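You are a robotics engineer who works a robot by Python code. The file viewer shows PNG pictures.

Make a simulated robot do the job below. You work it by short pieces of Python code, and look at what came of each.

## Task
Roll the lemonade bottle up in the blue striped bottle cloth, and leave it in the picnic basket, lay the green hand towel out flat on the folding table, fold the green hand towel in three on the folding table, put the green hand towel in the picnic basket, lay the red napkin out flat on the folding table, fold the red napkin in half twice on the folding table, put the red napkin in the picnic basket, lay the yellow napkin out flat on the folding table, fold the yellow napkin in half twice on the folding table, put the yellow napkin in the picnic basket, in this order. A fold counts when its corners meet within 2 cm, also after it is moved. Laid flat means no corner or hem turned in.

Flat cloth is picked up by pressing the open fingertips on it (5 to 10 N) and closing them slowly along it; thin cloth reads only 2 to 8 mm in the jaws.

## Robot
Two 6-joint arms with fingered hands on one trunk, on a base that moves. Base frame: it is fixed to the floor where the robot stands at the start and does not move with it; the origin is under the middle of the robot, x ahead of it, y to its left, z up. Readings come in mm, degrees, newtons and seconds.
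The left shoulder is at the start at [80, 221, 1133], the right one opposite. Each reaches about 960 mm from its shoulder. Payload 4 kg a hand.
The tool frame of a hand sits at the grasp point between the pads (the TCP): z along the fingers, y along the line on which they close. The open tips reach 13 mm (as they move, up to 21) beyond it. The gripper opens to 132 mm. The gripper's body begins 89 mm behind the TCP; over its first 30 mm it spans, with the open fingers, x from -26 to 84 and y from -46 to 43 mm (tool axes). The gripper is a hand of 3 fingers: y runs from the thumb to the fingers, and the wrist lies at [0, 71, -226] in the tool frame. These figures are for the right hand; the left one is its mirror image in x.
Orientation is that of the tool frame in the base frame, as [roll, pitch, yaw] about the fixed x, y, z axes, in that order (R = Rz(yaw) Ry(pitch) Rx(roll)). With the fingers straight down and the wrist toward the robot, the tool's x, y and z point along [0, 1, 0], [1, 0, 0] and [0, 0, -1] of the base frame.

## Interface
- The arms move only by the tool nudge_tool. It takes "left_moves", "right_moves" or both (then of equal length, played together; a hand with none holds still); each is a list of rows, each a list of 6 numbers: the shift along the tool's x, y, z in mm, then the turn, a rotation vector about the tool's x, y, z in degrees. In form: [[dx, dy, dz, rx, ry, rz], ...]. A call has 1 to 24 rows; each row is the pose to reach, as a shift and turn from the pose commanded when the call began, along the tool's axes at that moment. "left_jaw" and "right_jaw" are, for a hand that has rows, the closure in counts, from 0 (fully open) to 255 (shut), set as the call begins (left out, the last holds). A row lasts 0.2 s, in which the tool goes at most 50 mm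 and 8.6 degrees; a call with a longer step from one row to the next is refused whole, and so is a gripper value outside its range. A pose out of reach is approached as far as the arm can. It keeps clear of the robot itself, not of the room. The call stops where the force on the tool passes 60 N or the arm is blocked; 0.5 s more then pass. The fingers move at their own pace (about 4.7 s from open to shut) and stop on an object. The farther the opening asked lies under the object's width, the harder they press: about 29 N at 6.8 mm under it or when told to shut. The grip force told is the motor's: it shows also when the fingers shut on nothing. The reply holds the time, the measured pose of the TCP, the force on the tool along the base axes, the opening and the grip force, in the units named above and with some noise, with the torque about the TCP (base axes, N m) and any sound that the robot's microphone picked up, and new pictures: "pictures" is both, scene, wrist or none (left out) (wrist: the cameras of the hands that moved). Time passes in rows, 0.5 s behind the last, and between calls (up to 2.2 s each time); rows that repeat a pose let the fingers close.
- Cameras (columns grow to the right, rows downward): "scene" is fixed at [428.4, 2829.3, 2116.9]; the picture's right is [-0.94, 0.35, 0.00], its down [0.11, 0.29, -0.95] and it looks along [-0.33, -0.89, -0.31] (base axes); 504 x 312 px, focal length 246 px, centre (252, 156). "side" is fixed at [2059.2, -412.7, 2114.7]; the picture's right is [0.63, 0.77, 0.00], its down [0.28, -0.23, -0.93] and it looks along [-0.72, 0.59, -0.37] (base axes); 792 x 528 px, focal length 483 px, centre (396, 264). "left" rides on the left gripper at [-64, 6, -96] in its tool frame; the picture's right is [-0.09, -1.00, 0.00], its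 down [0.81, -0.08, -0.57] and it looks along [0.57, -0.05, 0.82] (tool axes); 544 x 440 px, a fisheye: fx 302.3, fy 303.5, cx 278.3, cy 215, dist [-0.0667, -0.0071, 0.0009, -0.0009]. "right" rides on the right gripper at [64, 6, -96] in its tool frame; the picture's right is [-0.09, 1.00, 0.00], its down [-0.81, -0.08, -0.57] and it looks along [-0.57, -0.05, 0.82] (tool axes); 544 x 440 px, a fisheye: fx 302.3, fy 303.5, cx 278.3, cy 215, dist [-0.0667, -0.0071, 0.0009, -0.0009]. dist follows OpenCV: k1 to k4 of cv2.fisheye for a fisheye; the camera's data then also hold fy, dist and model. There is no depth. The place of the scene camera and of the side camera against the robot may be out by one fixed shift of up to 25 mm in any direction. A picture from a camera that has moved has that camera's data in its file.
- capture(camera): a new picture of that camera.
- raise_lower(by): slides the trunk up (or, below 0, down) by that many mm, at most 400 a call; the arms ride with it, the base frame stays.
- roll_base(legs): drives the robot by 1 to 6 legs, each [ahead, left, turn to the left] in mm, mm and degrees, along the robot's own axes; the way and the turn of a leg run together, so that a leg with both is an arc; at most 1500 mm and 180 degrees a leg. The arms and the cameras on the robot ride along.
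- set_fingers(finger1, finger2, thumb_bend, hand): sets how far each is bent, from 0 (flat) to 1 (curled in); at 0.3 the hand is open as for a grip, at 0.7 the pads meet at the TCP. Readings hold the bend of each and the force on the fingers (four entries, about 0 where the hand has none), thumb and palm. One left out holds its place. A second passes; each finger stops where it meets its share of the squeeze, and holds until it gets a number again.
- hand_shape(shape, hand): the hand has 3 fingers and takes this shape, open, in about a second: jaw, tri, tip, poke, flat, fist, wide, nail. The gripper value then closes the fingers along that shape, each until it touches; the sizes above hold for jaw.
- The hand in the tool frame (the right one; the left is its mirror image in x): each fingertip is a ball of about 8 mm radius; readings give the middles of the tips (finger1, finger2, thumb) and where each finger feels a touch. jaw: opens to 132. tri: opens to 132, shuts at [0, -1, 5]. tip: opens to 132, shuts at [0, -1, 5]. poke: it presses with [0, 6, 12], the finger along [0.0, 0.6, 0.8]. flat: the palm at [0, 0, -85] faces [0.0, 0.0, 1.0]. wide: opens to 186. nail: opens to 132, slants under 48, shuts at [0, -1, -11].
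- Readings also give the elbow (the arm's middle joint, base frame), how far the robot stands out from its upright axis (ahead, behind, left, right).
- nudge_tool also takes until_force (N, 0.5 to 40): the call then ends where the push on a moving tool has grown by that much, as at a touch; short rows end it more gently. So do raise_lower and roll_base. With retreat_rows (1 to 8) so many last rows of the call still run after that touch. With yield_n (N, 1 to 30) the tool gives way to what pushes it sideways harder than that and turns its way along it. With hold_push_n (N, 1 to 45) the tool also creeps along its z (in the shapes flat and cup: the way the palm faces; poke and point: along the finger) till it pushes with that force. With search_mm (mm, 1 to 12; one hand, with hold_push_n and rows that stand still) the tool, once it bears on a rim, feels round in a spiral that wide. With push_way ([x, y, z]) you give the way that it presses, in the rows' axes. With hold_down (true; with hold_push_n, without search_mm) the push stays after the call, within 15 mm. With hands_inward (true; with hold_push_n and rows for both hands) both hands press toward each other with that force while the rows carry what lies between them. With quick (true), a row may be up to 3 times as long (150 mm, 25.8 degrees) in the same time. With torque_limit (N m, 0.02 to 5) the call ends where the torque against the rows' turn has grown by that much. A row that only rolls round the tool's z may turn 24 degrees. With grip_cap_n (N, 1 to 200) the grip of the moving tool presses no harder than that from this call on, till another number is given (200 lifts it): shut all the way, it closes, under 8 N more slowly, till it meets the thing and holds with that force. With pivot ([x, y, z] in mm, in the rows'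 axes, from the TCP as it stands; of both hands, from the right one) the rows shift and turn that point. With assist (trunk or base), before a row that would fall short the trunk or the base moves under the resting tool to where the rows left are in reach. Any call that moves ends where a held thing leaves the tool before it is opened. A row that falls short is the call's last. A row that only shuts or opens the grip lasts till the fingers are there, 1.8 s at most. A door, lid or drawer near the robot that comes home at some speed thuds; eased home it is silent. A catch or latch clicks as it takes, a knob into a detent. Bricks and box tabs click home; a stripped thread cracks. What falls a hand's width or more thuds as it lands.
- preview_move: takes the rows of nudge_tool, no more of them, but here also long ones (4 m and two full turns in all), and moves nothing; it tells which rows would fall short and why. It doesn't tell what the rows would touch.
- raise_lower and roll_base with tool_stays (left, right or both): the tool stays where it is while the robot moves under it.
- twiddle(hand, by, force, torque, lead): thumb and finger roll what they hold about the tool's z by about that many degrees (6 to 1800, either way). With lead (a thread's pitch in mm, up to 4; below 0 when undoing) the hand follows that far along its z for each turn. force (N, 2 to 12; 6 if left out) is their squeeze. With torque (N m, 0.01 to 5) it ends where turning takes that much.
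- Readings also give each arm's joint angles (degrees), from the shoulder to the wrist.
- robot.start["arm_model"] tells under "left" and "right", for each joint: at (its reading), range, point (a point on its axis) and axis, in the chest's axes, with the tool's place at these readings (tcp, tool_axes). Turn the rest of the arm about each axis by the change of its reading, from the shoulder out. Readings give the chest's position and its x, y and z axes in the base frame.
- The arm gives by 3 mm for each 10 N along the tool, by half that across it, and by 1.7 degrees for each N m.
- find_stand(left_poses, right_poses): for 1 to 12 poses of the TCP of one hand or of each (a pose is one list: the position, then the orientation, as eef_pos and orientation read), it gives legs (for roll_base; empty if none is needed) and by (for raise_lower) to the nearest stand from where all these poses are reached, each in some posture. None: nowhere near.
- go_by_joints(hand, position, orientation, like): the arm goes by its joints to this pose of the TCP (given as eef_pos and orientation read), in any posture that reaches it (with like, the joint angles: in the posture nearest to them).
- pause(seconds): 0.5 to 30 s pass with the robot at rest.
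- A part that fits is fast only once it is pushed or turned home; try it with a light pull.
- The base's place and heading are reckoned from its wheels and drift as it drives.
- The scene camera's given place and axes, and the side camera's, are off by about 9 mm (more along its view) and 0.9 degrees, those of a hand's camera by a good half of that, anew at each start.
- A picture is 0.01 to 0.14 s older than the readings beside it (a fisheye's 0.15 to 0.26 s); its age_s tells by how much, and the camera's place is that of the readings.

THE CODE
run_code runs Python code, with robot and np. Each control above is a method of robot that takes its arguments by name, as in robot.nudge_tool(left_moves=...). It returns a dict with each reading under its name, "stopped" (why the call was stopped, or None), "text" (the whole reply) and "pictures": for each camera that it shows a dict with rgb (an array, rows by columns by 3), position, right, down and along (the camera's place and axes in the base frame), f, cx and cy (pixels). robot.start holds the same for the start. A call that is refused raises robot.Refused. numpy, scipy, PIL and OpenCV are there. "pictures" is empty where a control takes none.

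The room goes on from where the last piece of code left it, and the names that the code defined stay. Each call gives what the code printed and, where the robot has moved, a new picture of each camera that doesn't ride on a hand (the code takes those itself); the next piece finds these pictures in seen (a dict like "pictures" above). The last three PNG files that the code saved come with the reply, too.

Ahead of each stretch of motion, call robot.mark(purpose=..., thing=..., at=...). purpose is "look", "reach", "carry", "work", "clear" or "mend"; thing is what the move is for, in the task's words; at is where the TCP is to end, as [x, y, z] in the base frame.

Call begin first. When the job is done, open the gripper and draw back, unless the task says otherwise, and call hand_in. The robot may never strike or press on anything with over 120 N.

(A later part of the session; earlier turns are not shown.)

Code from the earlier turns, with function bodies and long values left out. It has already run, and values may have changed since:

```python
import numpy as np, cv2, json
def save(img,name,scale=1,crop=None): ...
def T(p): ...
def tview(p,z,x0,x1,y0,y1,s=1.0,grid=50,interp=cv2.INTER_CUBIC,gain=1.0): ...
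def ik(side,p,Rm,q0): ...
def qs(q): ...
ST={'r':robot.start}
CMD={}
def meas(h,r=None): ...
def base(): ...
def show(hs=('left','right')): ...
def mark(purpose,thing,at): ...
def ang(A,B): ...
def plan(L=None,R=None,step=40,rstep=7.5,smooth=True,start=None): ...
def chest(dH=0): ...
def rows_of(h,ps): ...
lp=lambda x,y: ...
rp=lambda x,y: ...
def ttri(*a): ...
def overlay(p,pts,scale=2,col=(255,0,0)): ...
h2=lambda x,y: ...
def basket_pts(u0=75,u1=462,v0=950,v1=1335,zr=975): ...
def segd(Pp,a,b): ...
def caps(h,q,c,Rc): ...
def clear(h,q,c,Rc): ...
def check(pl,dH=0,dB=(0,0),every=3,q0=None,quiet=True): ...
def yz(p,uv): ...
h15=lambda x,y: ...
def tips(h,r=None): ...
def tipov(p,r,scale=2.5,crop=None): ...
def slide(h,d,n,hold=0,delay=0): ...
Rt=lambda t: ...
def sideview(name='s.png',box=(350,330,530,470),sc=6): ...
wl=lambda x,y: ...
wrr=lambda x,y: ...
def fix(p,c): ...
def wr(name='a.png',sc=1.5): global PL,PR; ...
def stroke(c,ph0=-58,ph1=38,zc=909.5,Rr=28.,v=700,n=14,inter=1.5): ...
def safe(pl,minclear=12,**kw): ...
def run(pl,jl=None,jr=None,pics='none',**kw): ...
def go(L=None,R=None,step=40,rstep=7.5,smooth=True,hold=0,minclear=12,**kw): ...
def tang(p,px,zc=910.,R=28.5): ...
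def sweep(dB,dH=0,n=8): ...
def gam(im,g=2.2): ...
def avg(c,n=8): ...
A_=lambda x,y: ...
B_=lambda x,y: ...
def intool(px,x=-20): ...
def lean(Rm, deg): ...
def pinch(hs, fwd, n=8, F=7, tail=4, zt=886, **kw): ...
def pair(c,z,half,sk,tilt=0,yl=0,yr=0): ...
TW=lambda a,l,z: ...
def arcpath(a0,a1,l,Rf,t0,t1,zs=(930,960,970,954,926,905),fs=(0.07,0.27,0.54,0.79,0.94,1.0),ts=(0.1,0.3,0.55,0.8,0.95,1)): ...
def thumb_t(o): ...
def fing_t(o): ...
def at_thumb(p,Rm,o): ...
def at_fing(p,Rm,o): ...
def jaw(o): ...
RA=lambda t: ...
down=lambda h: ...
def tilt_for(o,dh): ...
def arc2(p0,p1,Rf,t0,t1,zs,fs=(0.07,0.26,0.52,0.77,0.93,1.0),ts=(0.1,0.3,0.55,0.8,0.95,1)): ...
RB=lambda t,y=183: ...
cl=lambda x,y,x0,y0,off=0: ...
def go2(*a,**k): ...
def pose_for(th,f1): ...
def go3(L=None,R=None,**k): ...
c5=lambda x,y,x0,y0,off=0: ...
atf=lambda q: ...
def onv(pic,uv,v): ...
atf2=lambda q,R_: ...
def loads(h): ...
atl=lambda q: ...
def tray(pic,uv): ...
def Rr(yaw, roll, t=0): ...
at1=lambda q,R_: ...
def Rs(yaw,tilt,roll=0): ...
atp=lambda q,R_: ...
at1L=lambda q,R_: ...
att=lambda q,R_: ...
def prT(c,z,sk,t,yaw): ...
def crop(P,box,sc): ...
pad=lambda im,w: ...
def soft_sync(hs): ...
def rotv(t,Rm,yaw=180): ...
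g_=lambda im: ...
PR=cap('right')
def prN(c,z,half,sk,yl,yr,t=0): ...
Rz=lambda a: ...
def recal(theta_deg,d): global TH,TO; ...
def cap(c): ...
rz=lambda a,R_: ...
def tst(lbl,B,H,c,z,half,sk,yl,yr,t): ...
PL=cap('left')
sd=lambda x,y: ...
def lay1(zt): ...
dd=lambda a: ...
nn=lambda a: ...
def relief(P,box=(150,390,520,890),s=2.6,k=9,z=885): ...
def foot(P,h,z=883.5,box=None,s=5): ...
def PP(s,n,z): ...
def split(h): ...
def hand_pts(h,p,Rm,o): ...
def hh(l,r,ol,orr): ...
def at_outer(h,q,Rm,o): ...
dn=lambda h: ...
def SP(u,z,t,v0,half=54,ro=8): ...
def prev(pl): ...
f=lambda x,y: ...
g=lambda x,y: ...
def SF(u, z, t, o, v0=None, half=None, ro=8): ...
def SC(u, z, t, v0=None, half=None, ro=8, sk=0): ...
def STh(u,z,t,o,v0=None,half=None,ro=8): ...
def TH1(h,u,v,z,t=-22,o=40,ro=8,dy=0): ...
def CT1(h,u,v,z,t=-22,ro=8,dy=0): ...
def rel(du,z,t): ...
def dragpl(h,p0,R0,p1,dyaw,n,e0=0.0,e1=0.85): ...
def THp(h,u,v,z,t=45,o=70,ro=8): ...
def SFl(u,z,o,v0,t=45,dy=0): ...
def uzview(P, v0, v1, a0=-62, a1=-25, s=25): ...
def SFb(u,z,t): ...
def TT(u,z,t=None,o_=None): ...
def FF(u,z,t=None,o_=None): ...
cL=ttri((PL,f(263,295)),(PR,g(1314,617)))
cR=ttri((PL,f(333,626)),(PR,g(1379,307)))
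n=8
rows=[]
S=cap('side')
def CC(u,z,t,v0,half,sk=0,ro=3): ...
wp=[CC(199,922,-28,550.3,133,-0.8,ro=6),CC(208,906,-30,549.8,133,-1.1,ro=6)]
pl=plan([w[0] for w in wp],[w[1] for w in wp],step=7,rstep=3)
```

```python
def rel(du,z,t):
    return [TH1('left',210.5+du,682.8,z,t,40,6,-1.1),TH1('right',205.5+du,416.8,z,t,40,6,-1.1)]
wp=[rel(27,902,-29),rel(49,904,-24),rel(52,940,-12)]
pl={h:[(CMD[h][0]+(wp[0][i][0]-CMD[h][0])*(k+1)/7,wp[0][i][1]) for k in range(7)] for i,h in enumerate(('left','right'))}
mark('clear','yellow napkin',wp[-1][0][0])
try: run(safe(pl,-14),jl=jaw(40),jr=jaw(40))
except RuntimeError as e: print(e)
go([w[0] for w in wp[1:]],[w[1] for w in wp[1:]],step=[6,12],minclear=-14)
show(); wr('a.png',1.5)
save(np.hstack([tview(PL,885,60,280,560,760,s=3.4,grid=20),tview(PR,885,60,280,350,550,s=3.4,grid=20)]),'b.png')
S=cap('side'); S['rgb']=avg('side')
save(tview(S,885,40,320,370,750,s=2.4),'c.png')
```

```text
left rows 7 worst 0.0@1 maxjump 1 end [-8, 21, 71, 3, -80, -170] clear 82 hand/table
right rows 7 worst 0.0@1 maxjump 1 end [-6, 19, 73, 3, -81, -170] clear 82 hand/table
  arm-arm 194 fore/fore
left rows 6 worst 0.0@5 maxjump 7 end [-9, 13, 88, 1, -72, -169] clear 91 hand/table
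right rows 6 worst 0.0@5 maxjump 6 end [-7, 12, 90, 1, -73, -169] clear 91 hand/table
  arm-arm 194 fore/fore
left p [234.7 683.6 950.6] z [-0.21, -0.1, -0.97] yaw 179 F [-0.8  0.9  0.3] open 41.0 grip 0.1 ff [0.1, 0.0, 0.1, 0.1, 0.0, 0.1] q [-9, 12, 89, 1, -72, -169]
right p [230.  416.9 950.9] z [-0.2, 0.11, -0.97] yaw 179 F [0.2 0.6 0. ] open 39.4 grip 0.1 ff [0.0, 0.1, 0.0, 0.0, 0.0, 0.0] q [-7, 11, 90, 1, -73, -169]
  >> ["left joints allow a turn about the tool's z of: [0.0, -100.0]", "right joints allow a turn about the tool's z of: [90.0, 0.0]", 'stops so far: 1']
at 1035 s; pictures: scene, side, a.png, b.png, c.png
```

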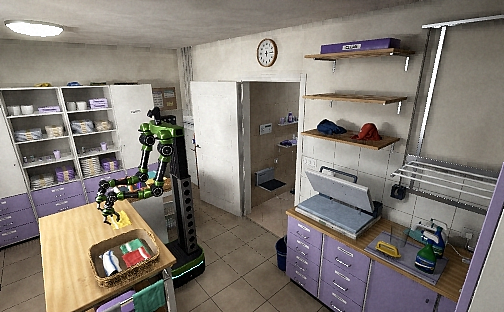

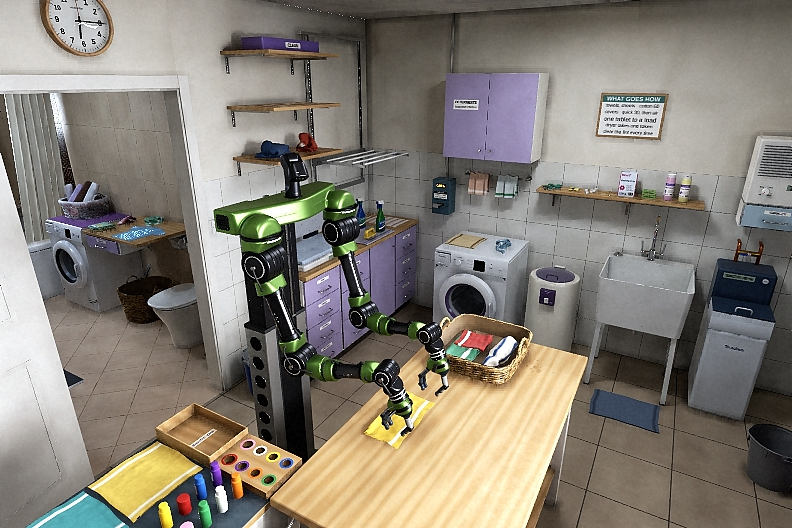

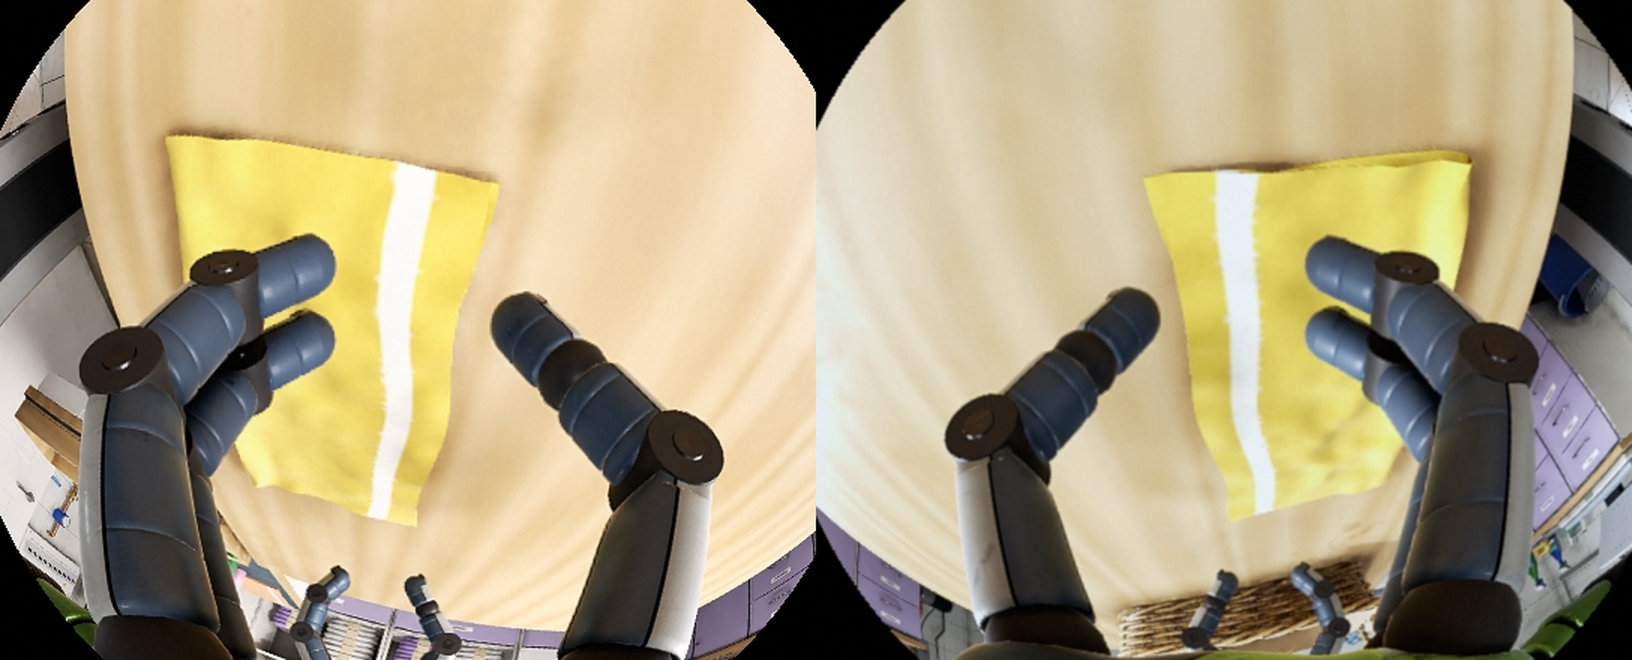

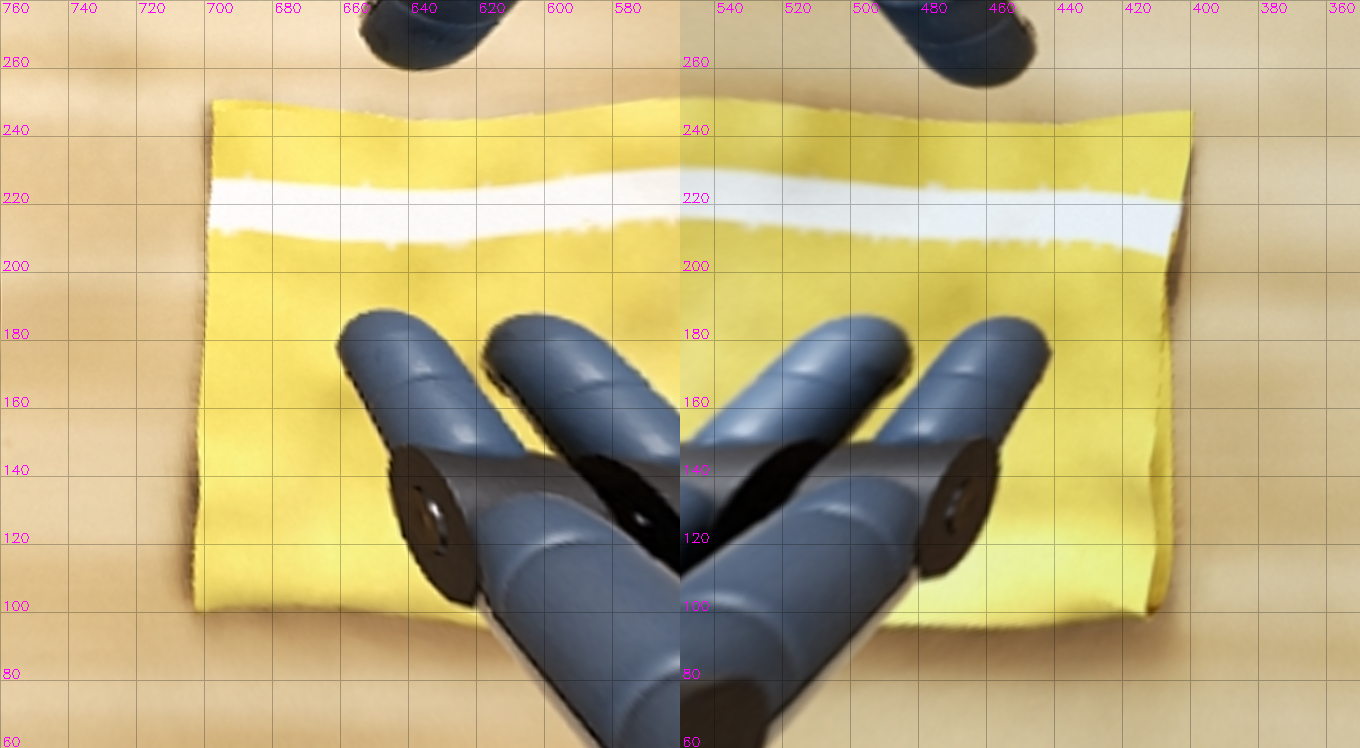

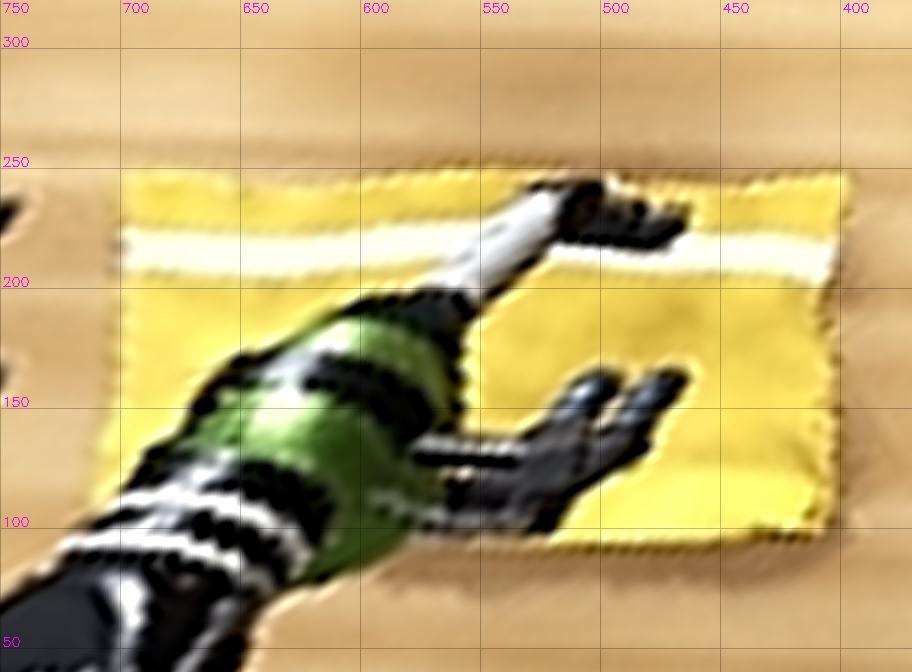

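```python
c,Rc=chest(); print(c)
for h,sg in(('left',1),('right',-1)):
  for pv in ((172,551),(172,551+sg*35)):
    for y0 in (145,155,165):
        q=np.array(ST['r'][h+'_joint angles'],float); worst=0
        R0=Rz(np.radians(sg*(y0-180)))@Rr(180,-sg*3); pa=np.array([*pv,896.]); pb=np.array([168-abs(pv[1]-551),551+sg*40,896.])
        for _ in range(4): q,e0=ik(h,pa-c,R0,q)
        qa=q
        for s in np.linspace(0,1,12):
            q,e=ik(h,pa+(pb-pa)*s-c,Rz(np.radians(sg*96*s))@R0,q); worst=max(worst,e)
        print(h,pv,y0,'e0 %.0f worst %.0f'%(e0,worst),qs(qa),qs(q))
```

```text
[-322.4  558.9 1515.1]
left (172, 551) 145 e0 53 worst 53 [-33, 3, 89, -6, -52, -172] [-34, 9, 82, -40, -92, -85]
left (172, 551) 155 e0 12 worst 12 [-29, 3, 89, -3, -52, -172] [-34, 11, 79, -40, -98, -77]
left (172, 551) 165 e0 0 worst 0 [-30, 3, 89, -9, -53, -162] [-33, 14, 76, -38, -103, -69]
left (172, 586) 145 e0 68 worst 68 [-31, 0, 92, -7, -51, -172] [-36, 5, 87, -40, -94, -84]
left (172, 586) 155 e0 28 worst 28 [-27, 1, 92, -4, -53, -172] [-36, 7, 85, -39, -100, -76]
left (172, 586) 165 e0 0 worst 0 [-25, 1, 92, -5, -53, -167] [-36, 9, 83, -38, -106, -68]
right (172, 551) 145 e0 60 worst 60 [-32, 2, 90, -6, -51, -172] [-32, 8, 84, -40, -91, -87]
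right (172, 551) 155 e0 19 worst 19 [-28, 2, 91, -3, -53, -172] [-32, 10, 81, -40, -97, -79]
right (172, 551) 165 e0 0 worst 0 [-28, 2, 91, -7, -53, -164] [-32, 12, 78, -38, -103, -71]
right (172, 516) 145 e0 76 worst 76 [-30, -1, 93, -7, -51, -172] [-35, 3, 89, -40, -93, -86]
right (172, 516) 155 e0 35 worst 35 [-26, 0, 93, -4, -52, -172] [-34, 5, 87, -40, -99, -78]
right (172, 516) 165 e0 0 worst 0 [-23, 0, 93, -3, -53, -170] [-34, 7, 84, -38, -105, -70]
at 1035 s; pictures: none, as the robot has not moved
```

```python
R0=Rz(np.radians(-12))@Rr(180,-2)
mark('reach','yellow napkin',(172,551,897))
go([((205,615,948),Rz(np.radians(-6))@rotv(-5,Rr(180,-4))),((174,556,925),R0),((172,551,908),R0)],[((195,385,970),Rz(np.radians(-6))@rotv(-5,Rr(180,6))),((150,345,985),Rz(np.radians(-10))@Rr(180,6)),((130,330,990),Rz(np.radians(-12))@rotv(5,Rr(180,6)))],step=[16,14,7],jl=jaw(96),minclear=-14)
run(plan([((172,551,892),R0)],None,step=3),until_force=3.5)
show(); print(tips('left'),split('left'))
PL=cap('left'); save(foot(PL,'left',885,(60,290,390,710),3.2),'b.png')
```

```text
left rows 14 worst 0.0@10 maxjump 2 end [-31, 4, 91, -12, -56, -157] clear 93 hand/table
right rows 14 worst 0.0@8 maxjump 3 end [3, -14, 121, -2, -62, -168] clear 137 hand/table
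  arm-arm 131 fore/fore
left p [171.2 550.6 894.7] z [-0.01, -0.03, -1.0] yaw 168 F [0.5 0.6 1.9] open 95.6 grip 0.2 ff [0.0, 0.1, 0.0, 0.0, 0.1, 0.0] q [-31, 4, 89, -13, -54, -157]
right p [128.7 329.2 991.5] z [0.11, 0.08, -0.99] yaw 168 F [ 0.1  0.1 -0.7] open 39.4 grip 0.1 ff [0.0, 0.1, 0.0, 0.0, 0.0, 0.1] q [3, -15, 122, -2, -62, -169]
  >> ["left joints allow a turn about the tool's z of: [10.0, -120.0]", 'stops so far: 1']
[[119.  572.6 889.8]
 [114.  549.9 889.4]
 [226.7 538.8 890.6]] {'N': 1.9, 'Nf': 2.3, 'Nt': -0.4, 'Mt': [-0.149, 0.081, -0.035], 'Ft': [-0.6, -0.3, -1.9]}
at 1040 s; pictures: scene, side, b.png
```

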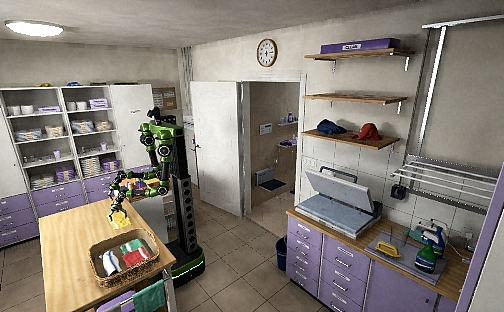

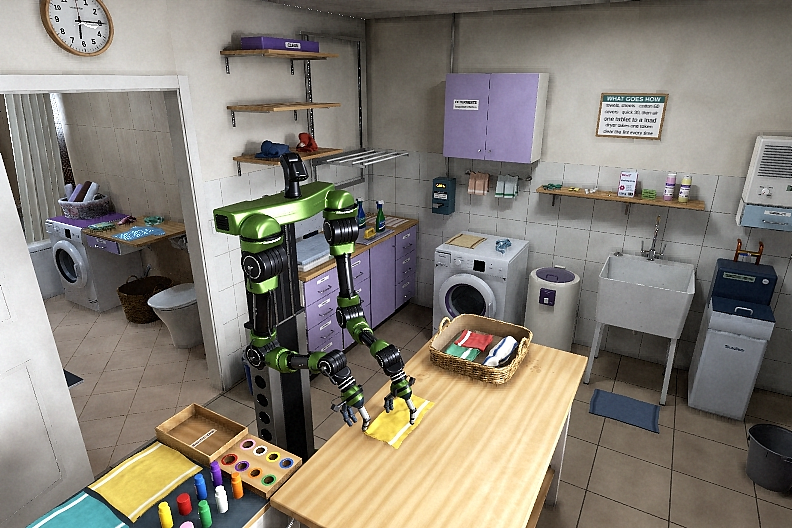

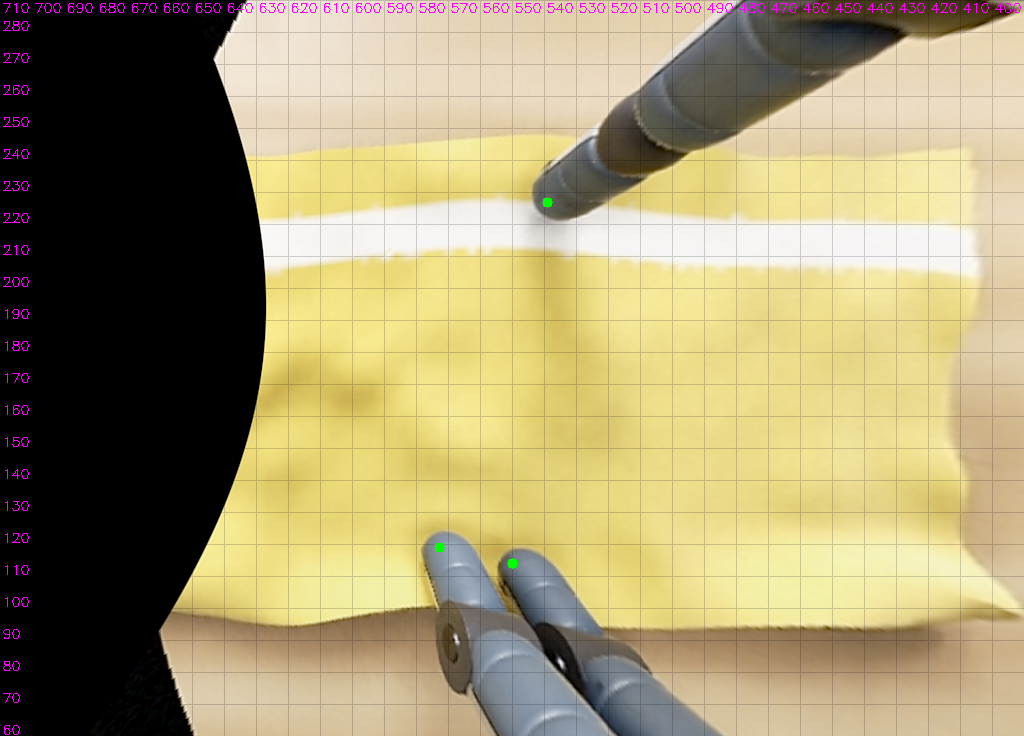

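```python
soft_sync(('left',)); z=CMD['left'][0][2]-0.6
R1=Rz(np.radians(-12))@rotv(-1.0,Rr(180,-2))
p0=np.array([171.5,551,z]); p1=np.array([168,556,z])
full=dragpl('left',p0,R1,p1,95,20,0,1)
mark('work','yellow napkin',p1)
run(safe({'left':[(p0,R1)]*2+full[:10]},-14),hold_push_n=4.3,push_way=dn('left'))
show(('left',)); print(tips('left'),split('left'))
S=cap('side'); S['rgb']=avg('side'); PL=cap('left'); PR=cap('right')
save(np.hstack([tview(PR,885,-10,350,380,740,s=1.9),tview(PL,885,-10,350,380,740,s=1.9)]),'b.png')
```

```text
left rows 12 worst 0.0@0 maxjump 6 end [-36, 9, 82, -37, -78, -104] clear 78 hand/table
  arm-arm 92 fore/hand
left p [169.6 553.4 894.5] z [0.01, -0.04, -1.0] yaw -145 F [0.4 0.  4.6] open 97.9 grip 0.2 ff [0.0, 0.0, 0.0, 0.1, 0.0, 0.0] q [-36, 9, 83, -37, -78, -104]
  >> ["left joints allow a turn about the tool's z of: [50.0, -70.0]", 'stops so far: 1']
[[117.8 530.2 890.1]
 [130.9 511.1 889.8]
 [216.6 585.9 888.7]] {'N': 4.6, 'Nf': 1.5, 'Nt': 3.1, 'Mt': [0.098, 0.01, 0.044], 'Ft': [0.4, -0.3, -4.6]}
at 1043 s; pictures: scene, side, b.png
```

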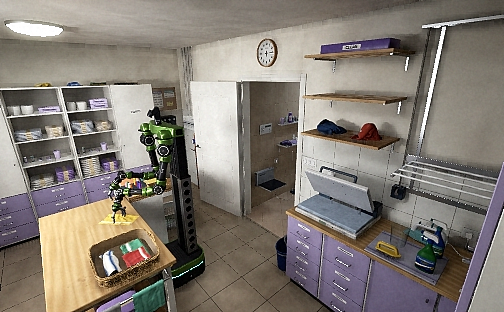

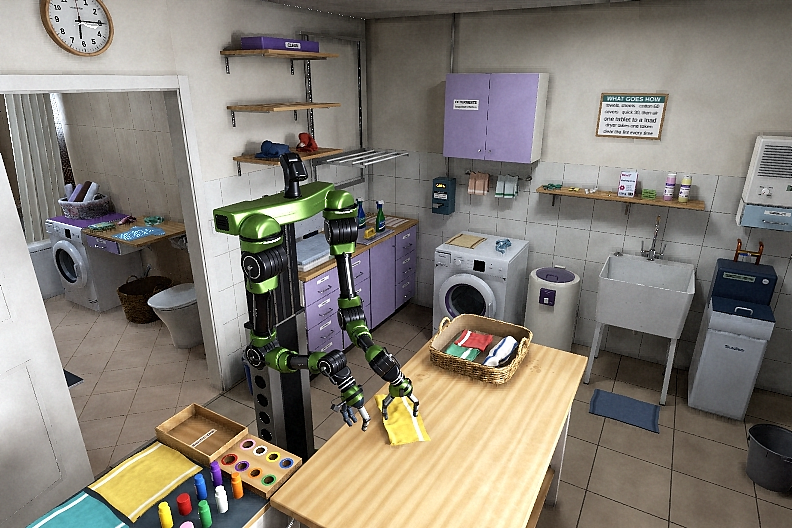

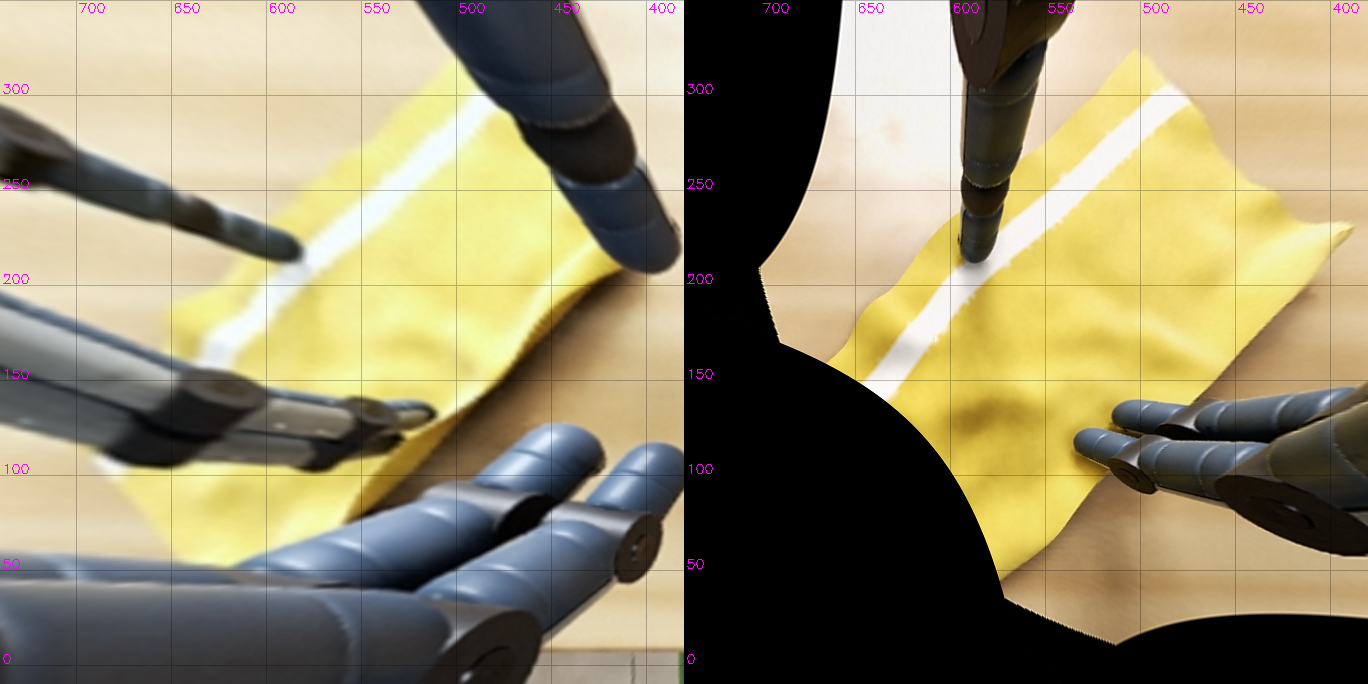

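```python
p,_=meas('left'); z=p[2]-1.3
R1b=Rz(np.radians(-12))@rotv(-0.7,Rr(180,-2))
CMD['left']=(np.r_[CMD['left'][0][:2],z],CMD['left'][1])
p0=np.array([171.5,551,z]); p1=np.array([168,556,z])
full=dragpl('left',p0,R1b,p1,94,20,0,1)
run(safe({'left':full[10:]},-14),hold_push_n=4.3,push_way=dn('left'))
show(('left',)); print(tips('left'),split('left'))
S=cap('side'); S['rgb']=avg('side'); PL=cap('left'); PR=cap('right')
save(np.hstack([tview(S,885,-10,350,440,680,s=1.95,grid=20),tview(PR,885,-10,350,440,680,s=1.95,grid=20),tview(PL,885,-10,350,440,680,s=1.95,grid=20)]),'b.png')
```

```text
left rows 10 worst 0.0@8 maxjump 4 end [-36, 18, 70, -36, -104, -65] clear 78 hand/table
  arm-arm 66 fore/hand
left p [167.7 556.2 894.3] z [0.04, -0.01, -1.0] yaw -98 F [-0.1  0.3  4.9] open 95.8 grip 0.1 ff [0.0, 0.1, 0.1, 0.0, 0.0, 0.1] q [-36, 17, 71, -36, -104, -65]
  >> ["left joints allow a turn about the tool's z of: [100.0, -20.0]", 'stops so far: 1']
[[149.  502.6 889.8]
 [172.  499.  889.5]
 [176.  612.3 889. ]] {'N': 4.9, 'Nf': 2.8, 'Nt': 2.1, 'Mt': [-0.039, -0.021, 0.088], 'Ft': [0.0, -0.2, -4.9]}
at 1046 s; pictures: scene, side, b.png
```

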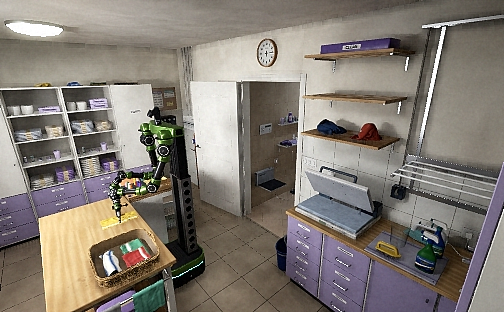

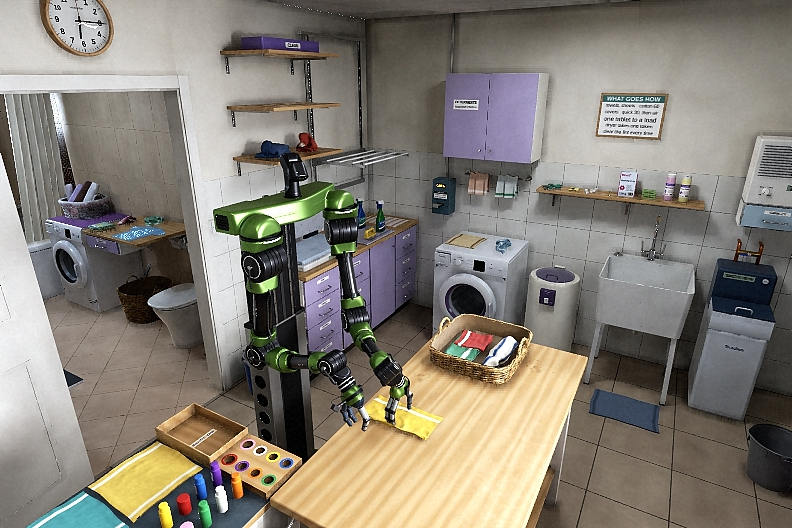

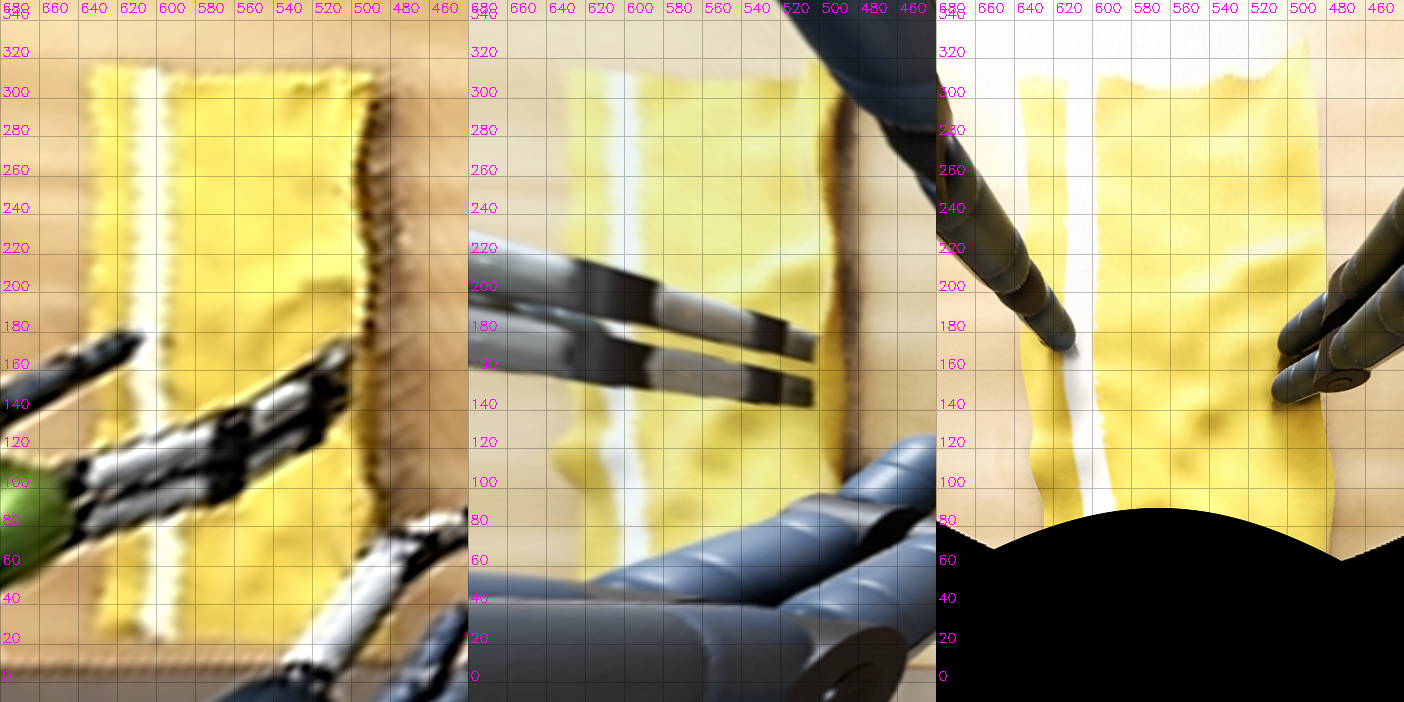

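```python
p,Rm=CMD['left']; pm,_=meas('left'); p=np.r_[p[:2],pm[2]-1.4]; CMD['left']=(p,Rm)
Rb=Rz(np.radians(-2))@Rm
run({'left':[(p,Rz(np.radians(-1))@Rm),(p,Rb)]})
V0=553.5; HF=52.5; RO=8; t_=58; o=78
w1=SP(70,965,12,V0,HF+4)
Lw=[(p+[0,0,18],Rb),((140,585,950),Rz(np.radians(-42))@Rb),w1[0]]
Rw=[CMD['right'],((105,400,980),Rz(np.radians(-8))@rotv(8,Rr(180,7))),w1[1]]
pl=plan(Lw,Rw,step=[9,25,25]); safe(pl,-14)
mark('reach','yellow napkin',w1[0][0])
run({h:pl[h][:2] for h in pl}); run({h:pl[h][2:] for h in pl},jl=jaw(o),jr=jaw(o))
show(); wr('a.png',1.5); PL['rgb']=avg('left'); PR['rgb']=avg('right')
S=cap('side'); S['rgb']=avg('side')
save(np.hstack([tview(PL,885,-10,350,440,680,s=1.95,grid=20),tview(PR,885,-10,350,440,680,s=1.95,grid=20),tview(S,885,-10,350,440,680,s=1.95,grid=20)]),'b.png')
```

```text
left rows 14 worst 0.0@10 maxjump 7 end [-35, -21, 120, -27, -53, -136] clear 87 hand/table
right rows 14 worst 0.0@13 maxjump 4 end [-32, -22, 121, -25, -52, -138] clear 146 hand/table
  arm-arm 49 hand/hand
left p [ 69.6 610.3 965.1] z [0.21, -0.14, -0.97] yaw 180 F [0.9 0.1 0.3] open 77.8 grip 0.1 ff [0.0, 0.0, 0.0, 0.1, 0.0, 0.0] q [-35, -22, 121, -27, -52, -136]
right p [ 68.7 496.6 966.7] z [0.2, 0.14, -0.97] yaw -180 F [ 0.3 -0.9 -1. ] open 78.5 grip 0.1 ff [0.1, 0.0, 0.0, 0.0, 0.0, 0.0] q [-33, -22, 122, -25, -52, -138]
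  >> ["left joints allow a turn about the tool's z of: [20.0, -90.0]", "right joints allow a turn about the tool's z of: [90.0, -20.0]", 'stops so far: 1']
at 1051 s; pictures: scene, side, a.png, b.png
```

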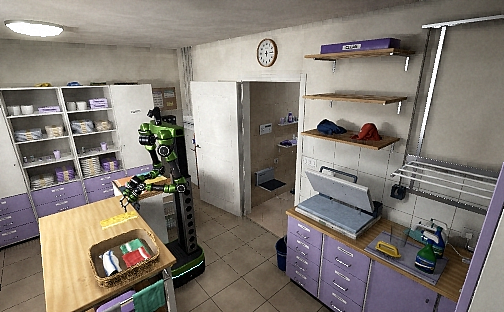

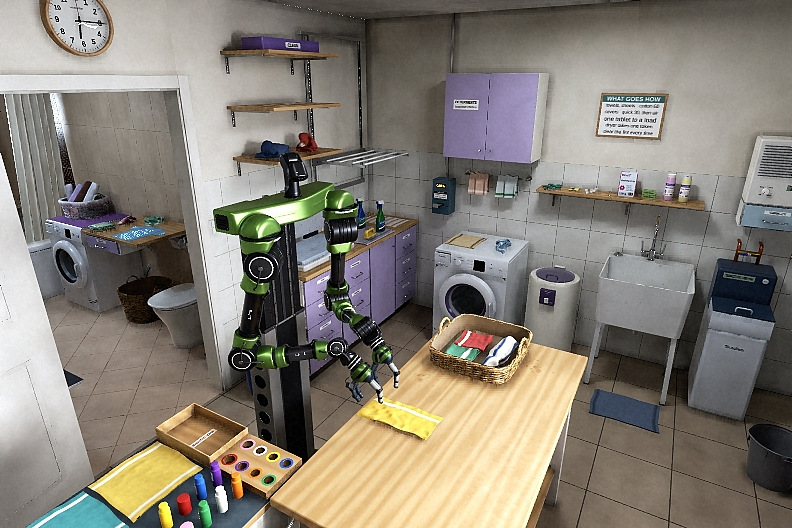

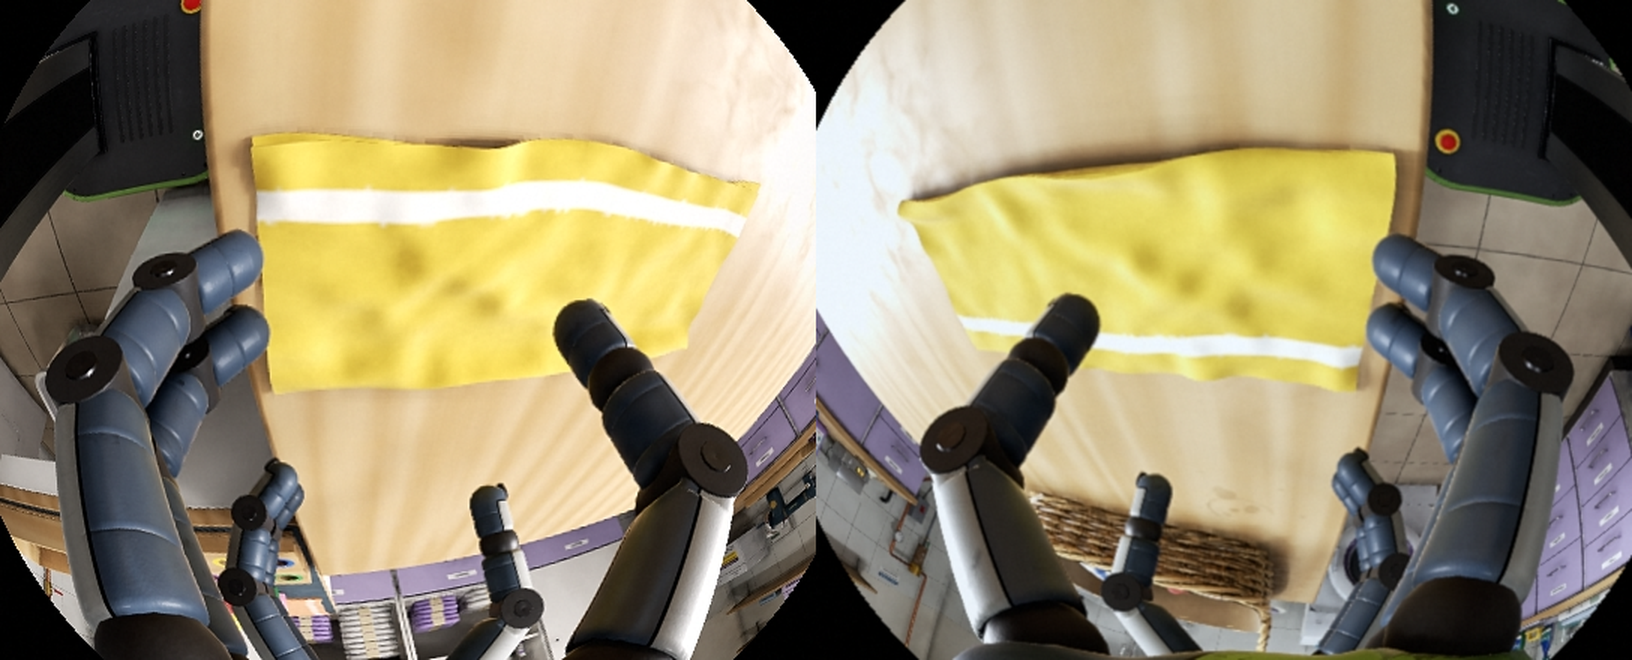

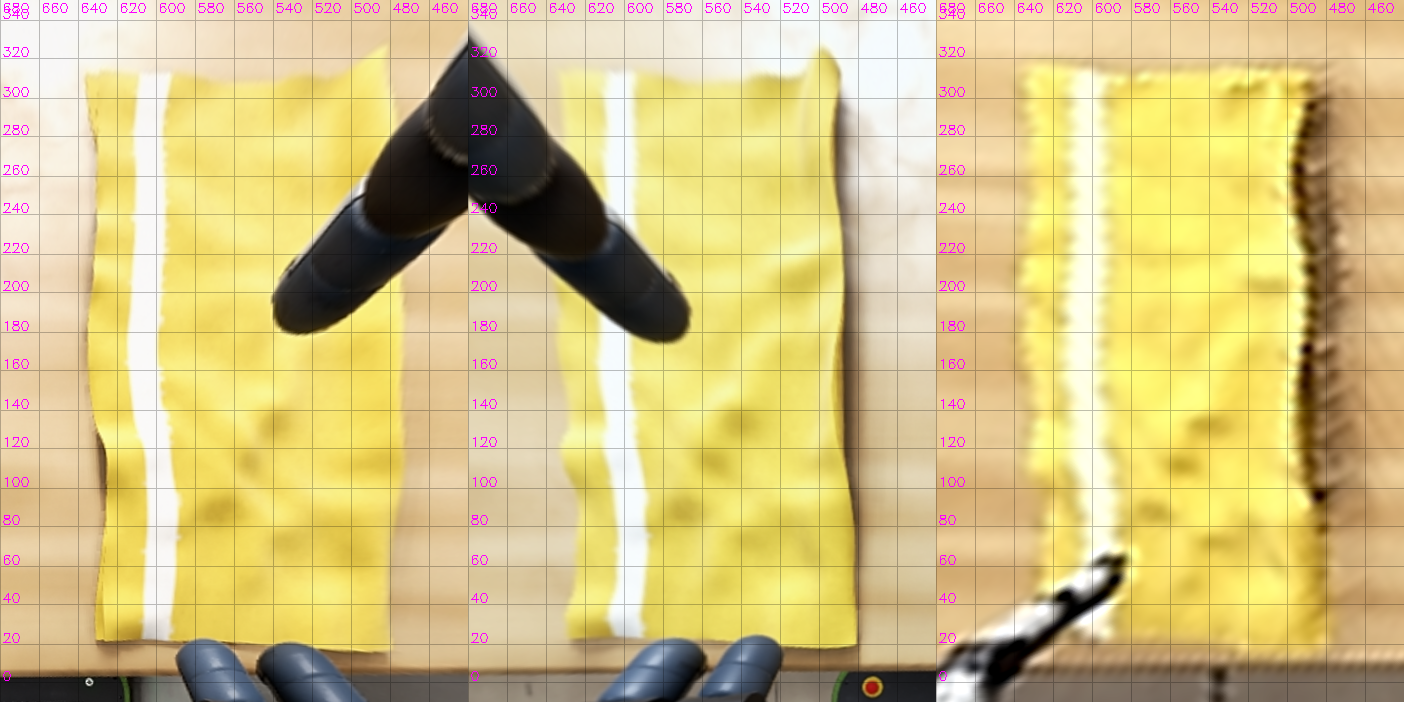

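```python
V0=555.2; HF=52.7; RO=8
def TT2(uL,uR,z,t=None): return [TT(uL,z,t)[0],TT(uR,z,t)[1]]
wp=[TT(35,960,32),TT(22,915,54),TT(58,899),TT2(75,70,895),TT2(76,71,891)]
pl=plan([w[0] for w in wp],[w[1] for w in wp],step=[22,16,13,8,3],rstep=6)
safe(pl,-30)
for h in pl:
    ds=[]
    for i in range(len(pl[h])):
        P=hand_pts(h,*pl[h][i],78)[:30]; ds.append(round(float(np.hypot(np.maximum(0,-1-P[:,0]),np.maximum(0,np.maximum(P[:,2]-882,849-P[:,2]))).min())))
    print(ds)
```

```text
left rows 15 worst 0.0@9 maxjump 16 end [-64, -20, 72, -117, -71, -41] clear 6 hand/table
right rows 15 worst 0.0@9 maxjump 17 end [-65, -21, 73, -117, -71, -41] clear 10 hand/table
  arm-arm 43 hand/hand
[59, 54, 54, 49, 41, 37, 34, 33, 30, 26, 28, 26, 22, 22, 24]
[59, 54, 54, 49, 41, 37, 34, 33, 29, 26, 27, 27, 25, 25, 27]
at 1051 s; pictures: none, as the robot has not moved
```

```python
w=TT2(76,71,887.8)
pl={h:pl[h]+[w[i]]*2 for i,h in enumerate(('left','right'))}
mark('reach','yellow napkin',w[0][0])
try: run(pl)
except RuntimeError as e: print(e)
show(); print(tips('left'),tips('right'))
```

```text
left p [ 46.8 609.  849.6] z [0.84, -0.14, -0.52] yaw 180 F [0.9 0.1 3.9] open 79.0 grip 0.1 ff [0.0, 0.1, 0.0, 0.0, 0.1, 0.1] q [-65, -20, 71, -118, -72, -40]
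right p [ 41.  502.1 851.6] z [0.84, 0.14, -0.52] yaw -180 F [ 0.3 -1.2 -1.1] open 78.7 grip 0.1 ff [0.0, 0.0, 0.0, 0.0, 0.0, 0.1] q [-66, -21, 73, -117, -72, -41]
  >> ["left joints allow a turn about the tool's z of: [50.0, -260.0]", "right joints allow a turn about the tool's z of: [270.0, -50.0]", 'stops so far: 1']
[[ 28.6 620.  805.9]
 [ 24.6 596.5 807.7]
 [ 76.5 609.  888.9]] [[ 22.  490.4 808.3]
 [ 18.6 514.5 809.8]
 [ 69.9 503.2 889.5]]
at 1055 s; pictures: scene, side
```

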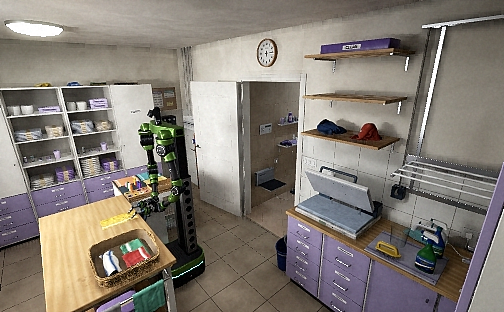

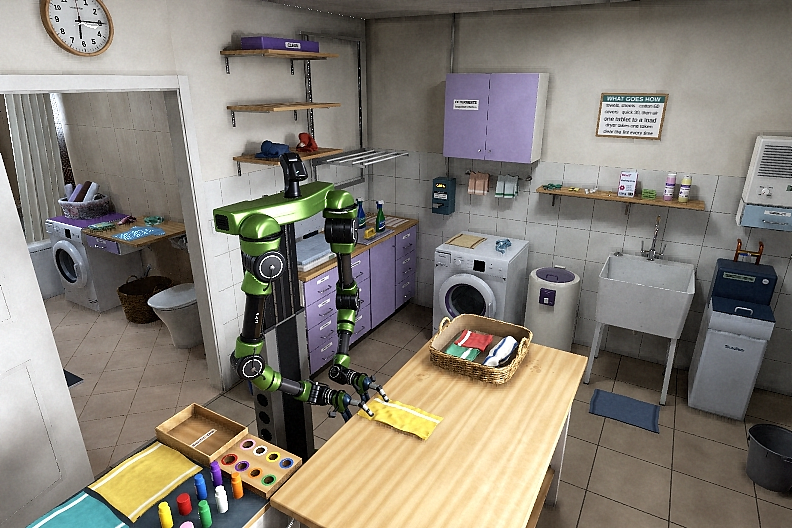

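```python
pl={}
for h,dz,du in(('left',0,-62),('right',-1.3,-57)):
    p,Rm=CMD[h]; p=p+[0,0,dz]; pl[h]=[(p,Rm)]+[(p+np.array([du,2.5,0])*(i+1)/11,Rm) for i in range(11)]
mark('work','yellow napkin',pl['left'][-1][0])
try: run(safe(pl,-30))
except RuntimeError as e: print(e)
show(); print(tips('left'),tips('right'))
wr('a.png',1.5)
S=cap('side'); S['rgb']=avg('side')
save(tview(S,885,-30,330,440,680,s=2.2,grid=20),'b.png')
```

```text
left rows 12 worst 0.0@11 maxjump 2 end [-88, -22, 73, -102, -89, -46] clear 4 hand/table
right rows 12 worst 0.0@11 maxjump 2 end [-88, -22, 72, -102, -89, -45] clear 8 hand/table
  arm-arm 43 hand/hand
left p [-14.3 611.8 849.7] z [0.84, -0.14, -0.52] yaw 180 F [ 3.  -0.   6.8] open 78.7 grip 0.1 ff [0.0, 0.0, 0.0, 0.0, 0.0, 0.1] q [-88, -22, 72, -102, -89, -46]
right p [-16.5 504.2 850.5] z [0.84, 0.14, -0.52] yaw -180 F [ 1.6 -0.9  1.4] open 78.0 grip 0.0 ff [0.1, 0.0, 0.0, 0.0, 0.1, 0.0] q [-89, -22, 73, -101, -90, -46]
  >> ["left joints allow a turn about the tool's z of: [80.0, -240.0]", "right joints allow a turn about the tool's z of: [240.0, -80.0]", 'stops so far: 1']
[[-32.4 622.8 806. ]
 [-36.4 599.3 807.8]
 [ 15.3 611.8 889. ]] [[-35.5 492.4 807.2]
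 [-38.9 516.5 808.7]
 [ 12.4 505.4 888.4]]
at 1059 s; pictures: scene, side, a.png, b.png
```

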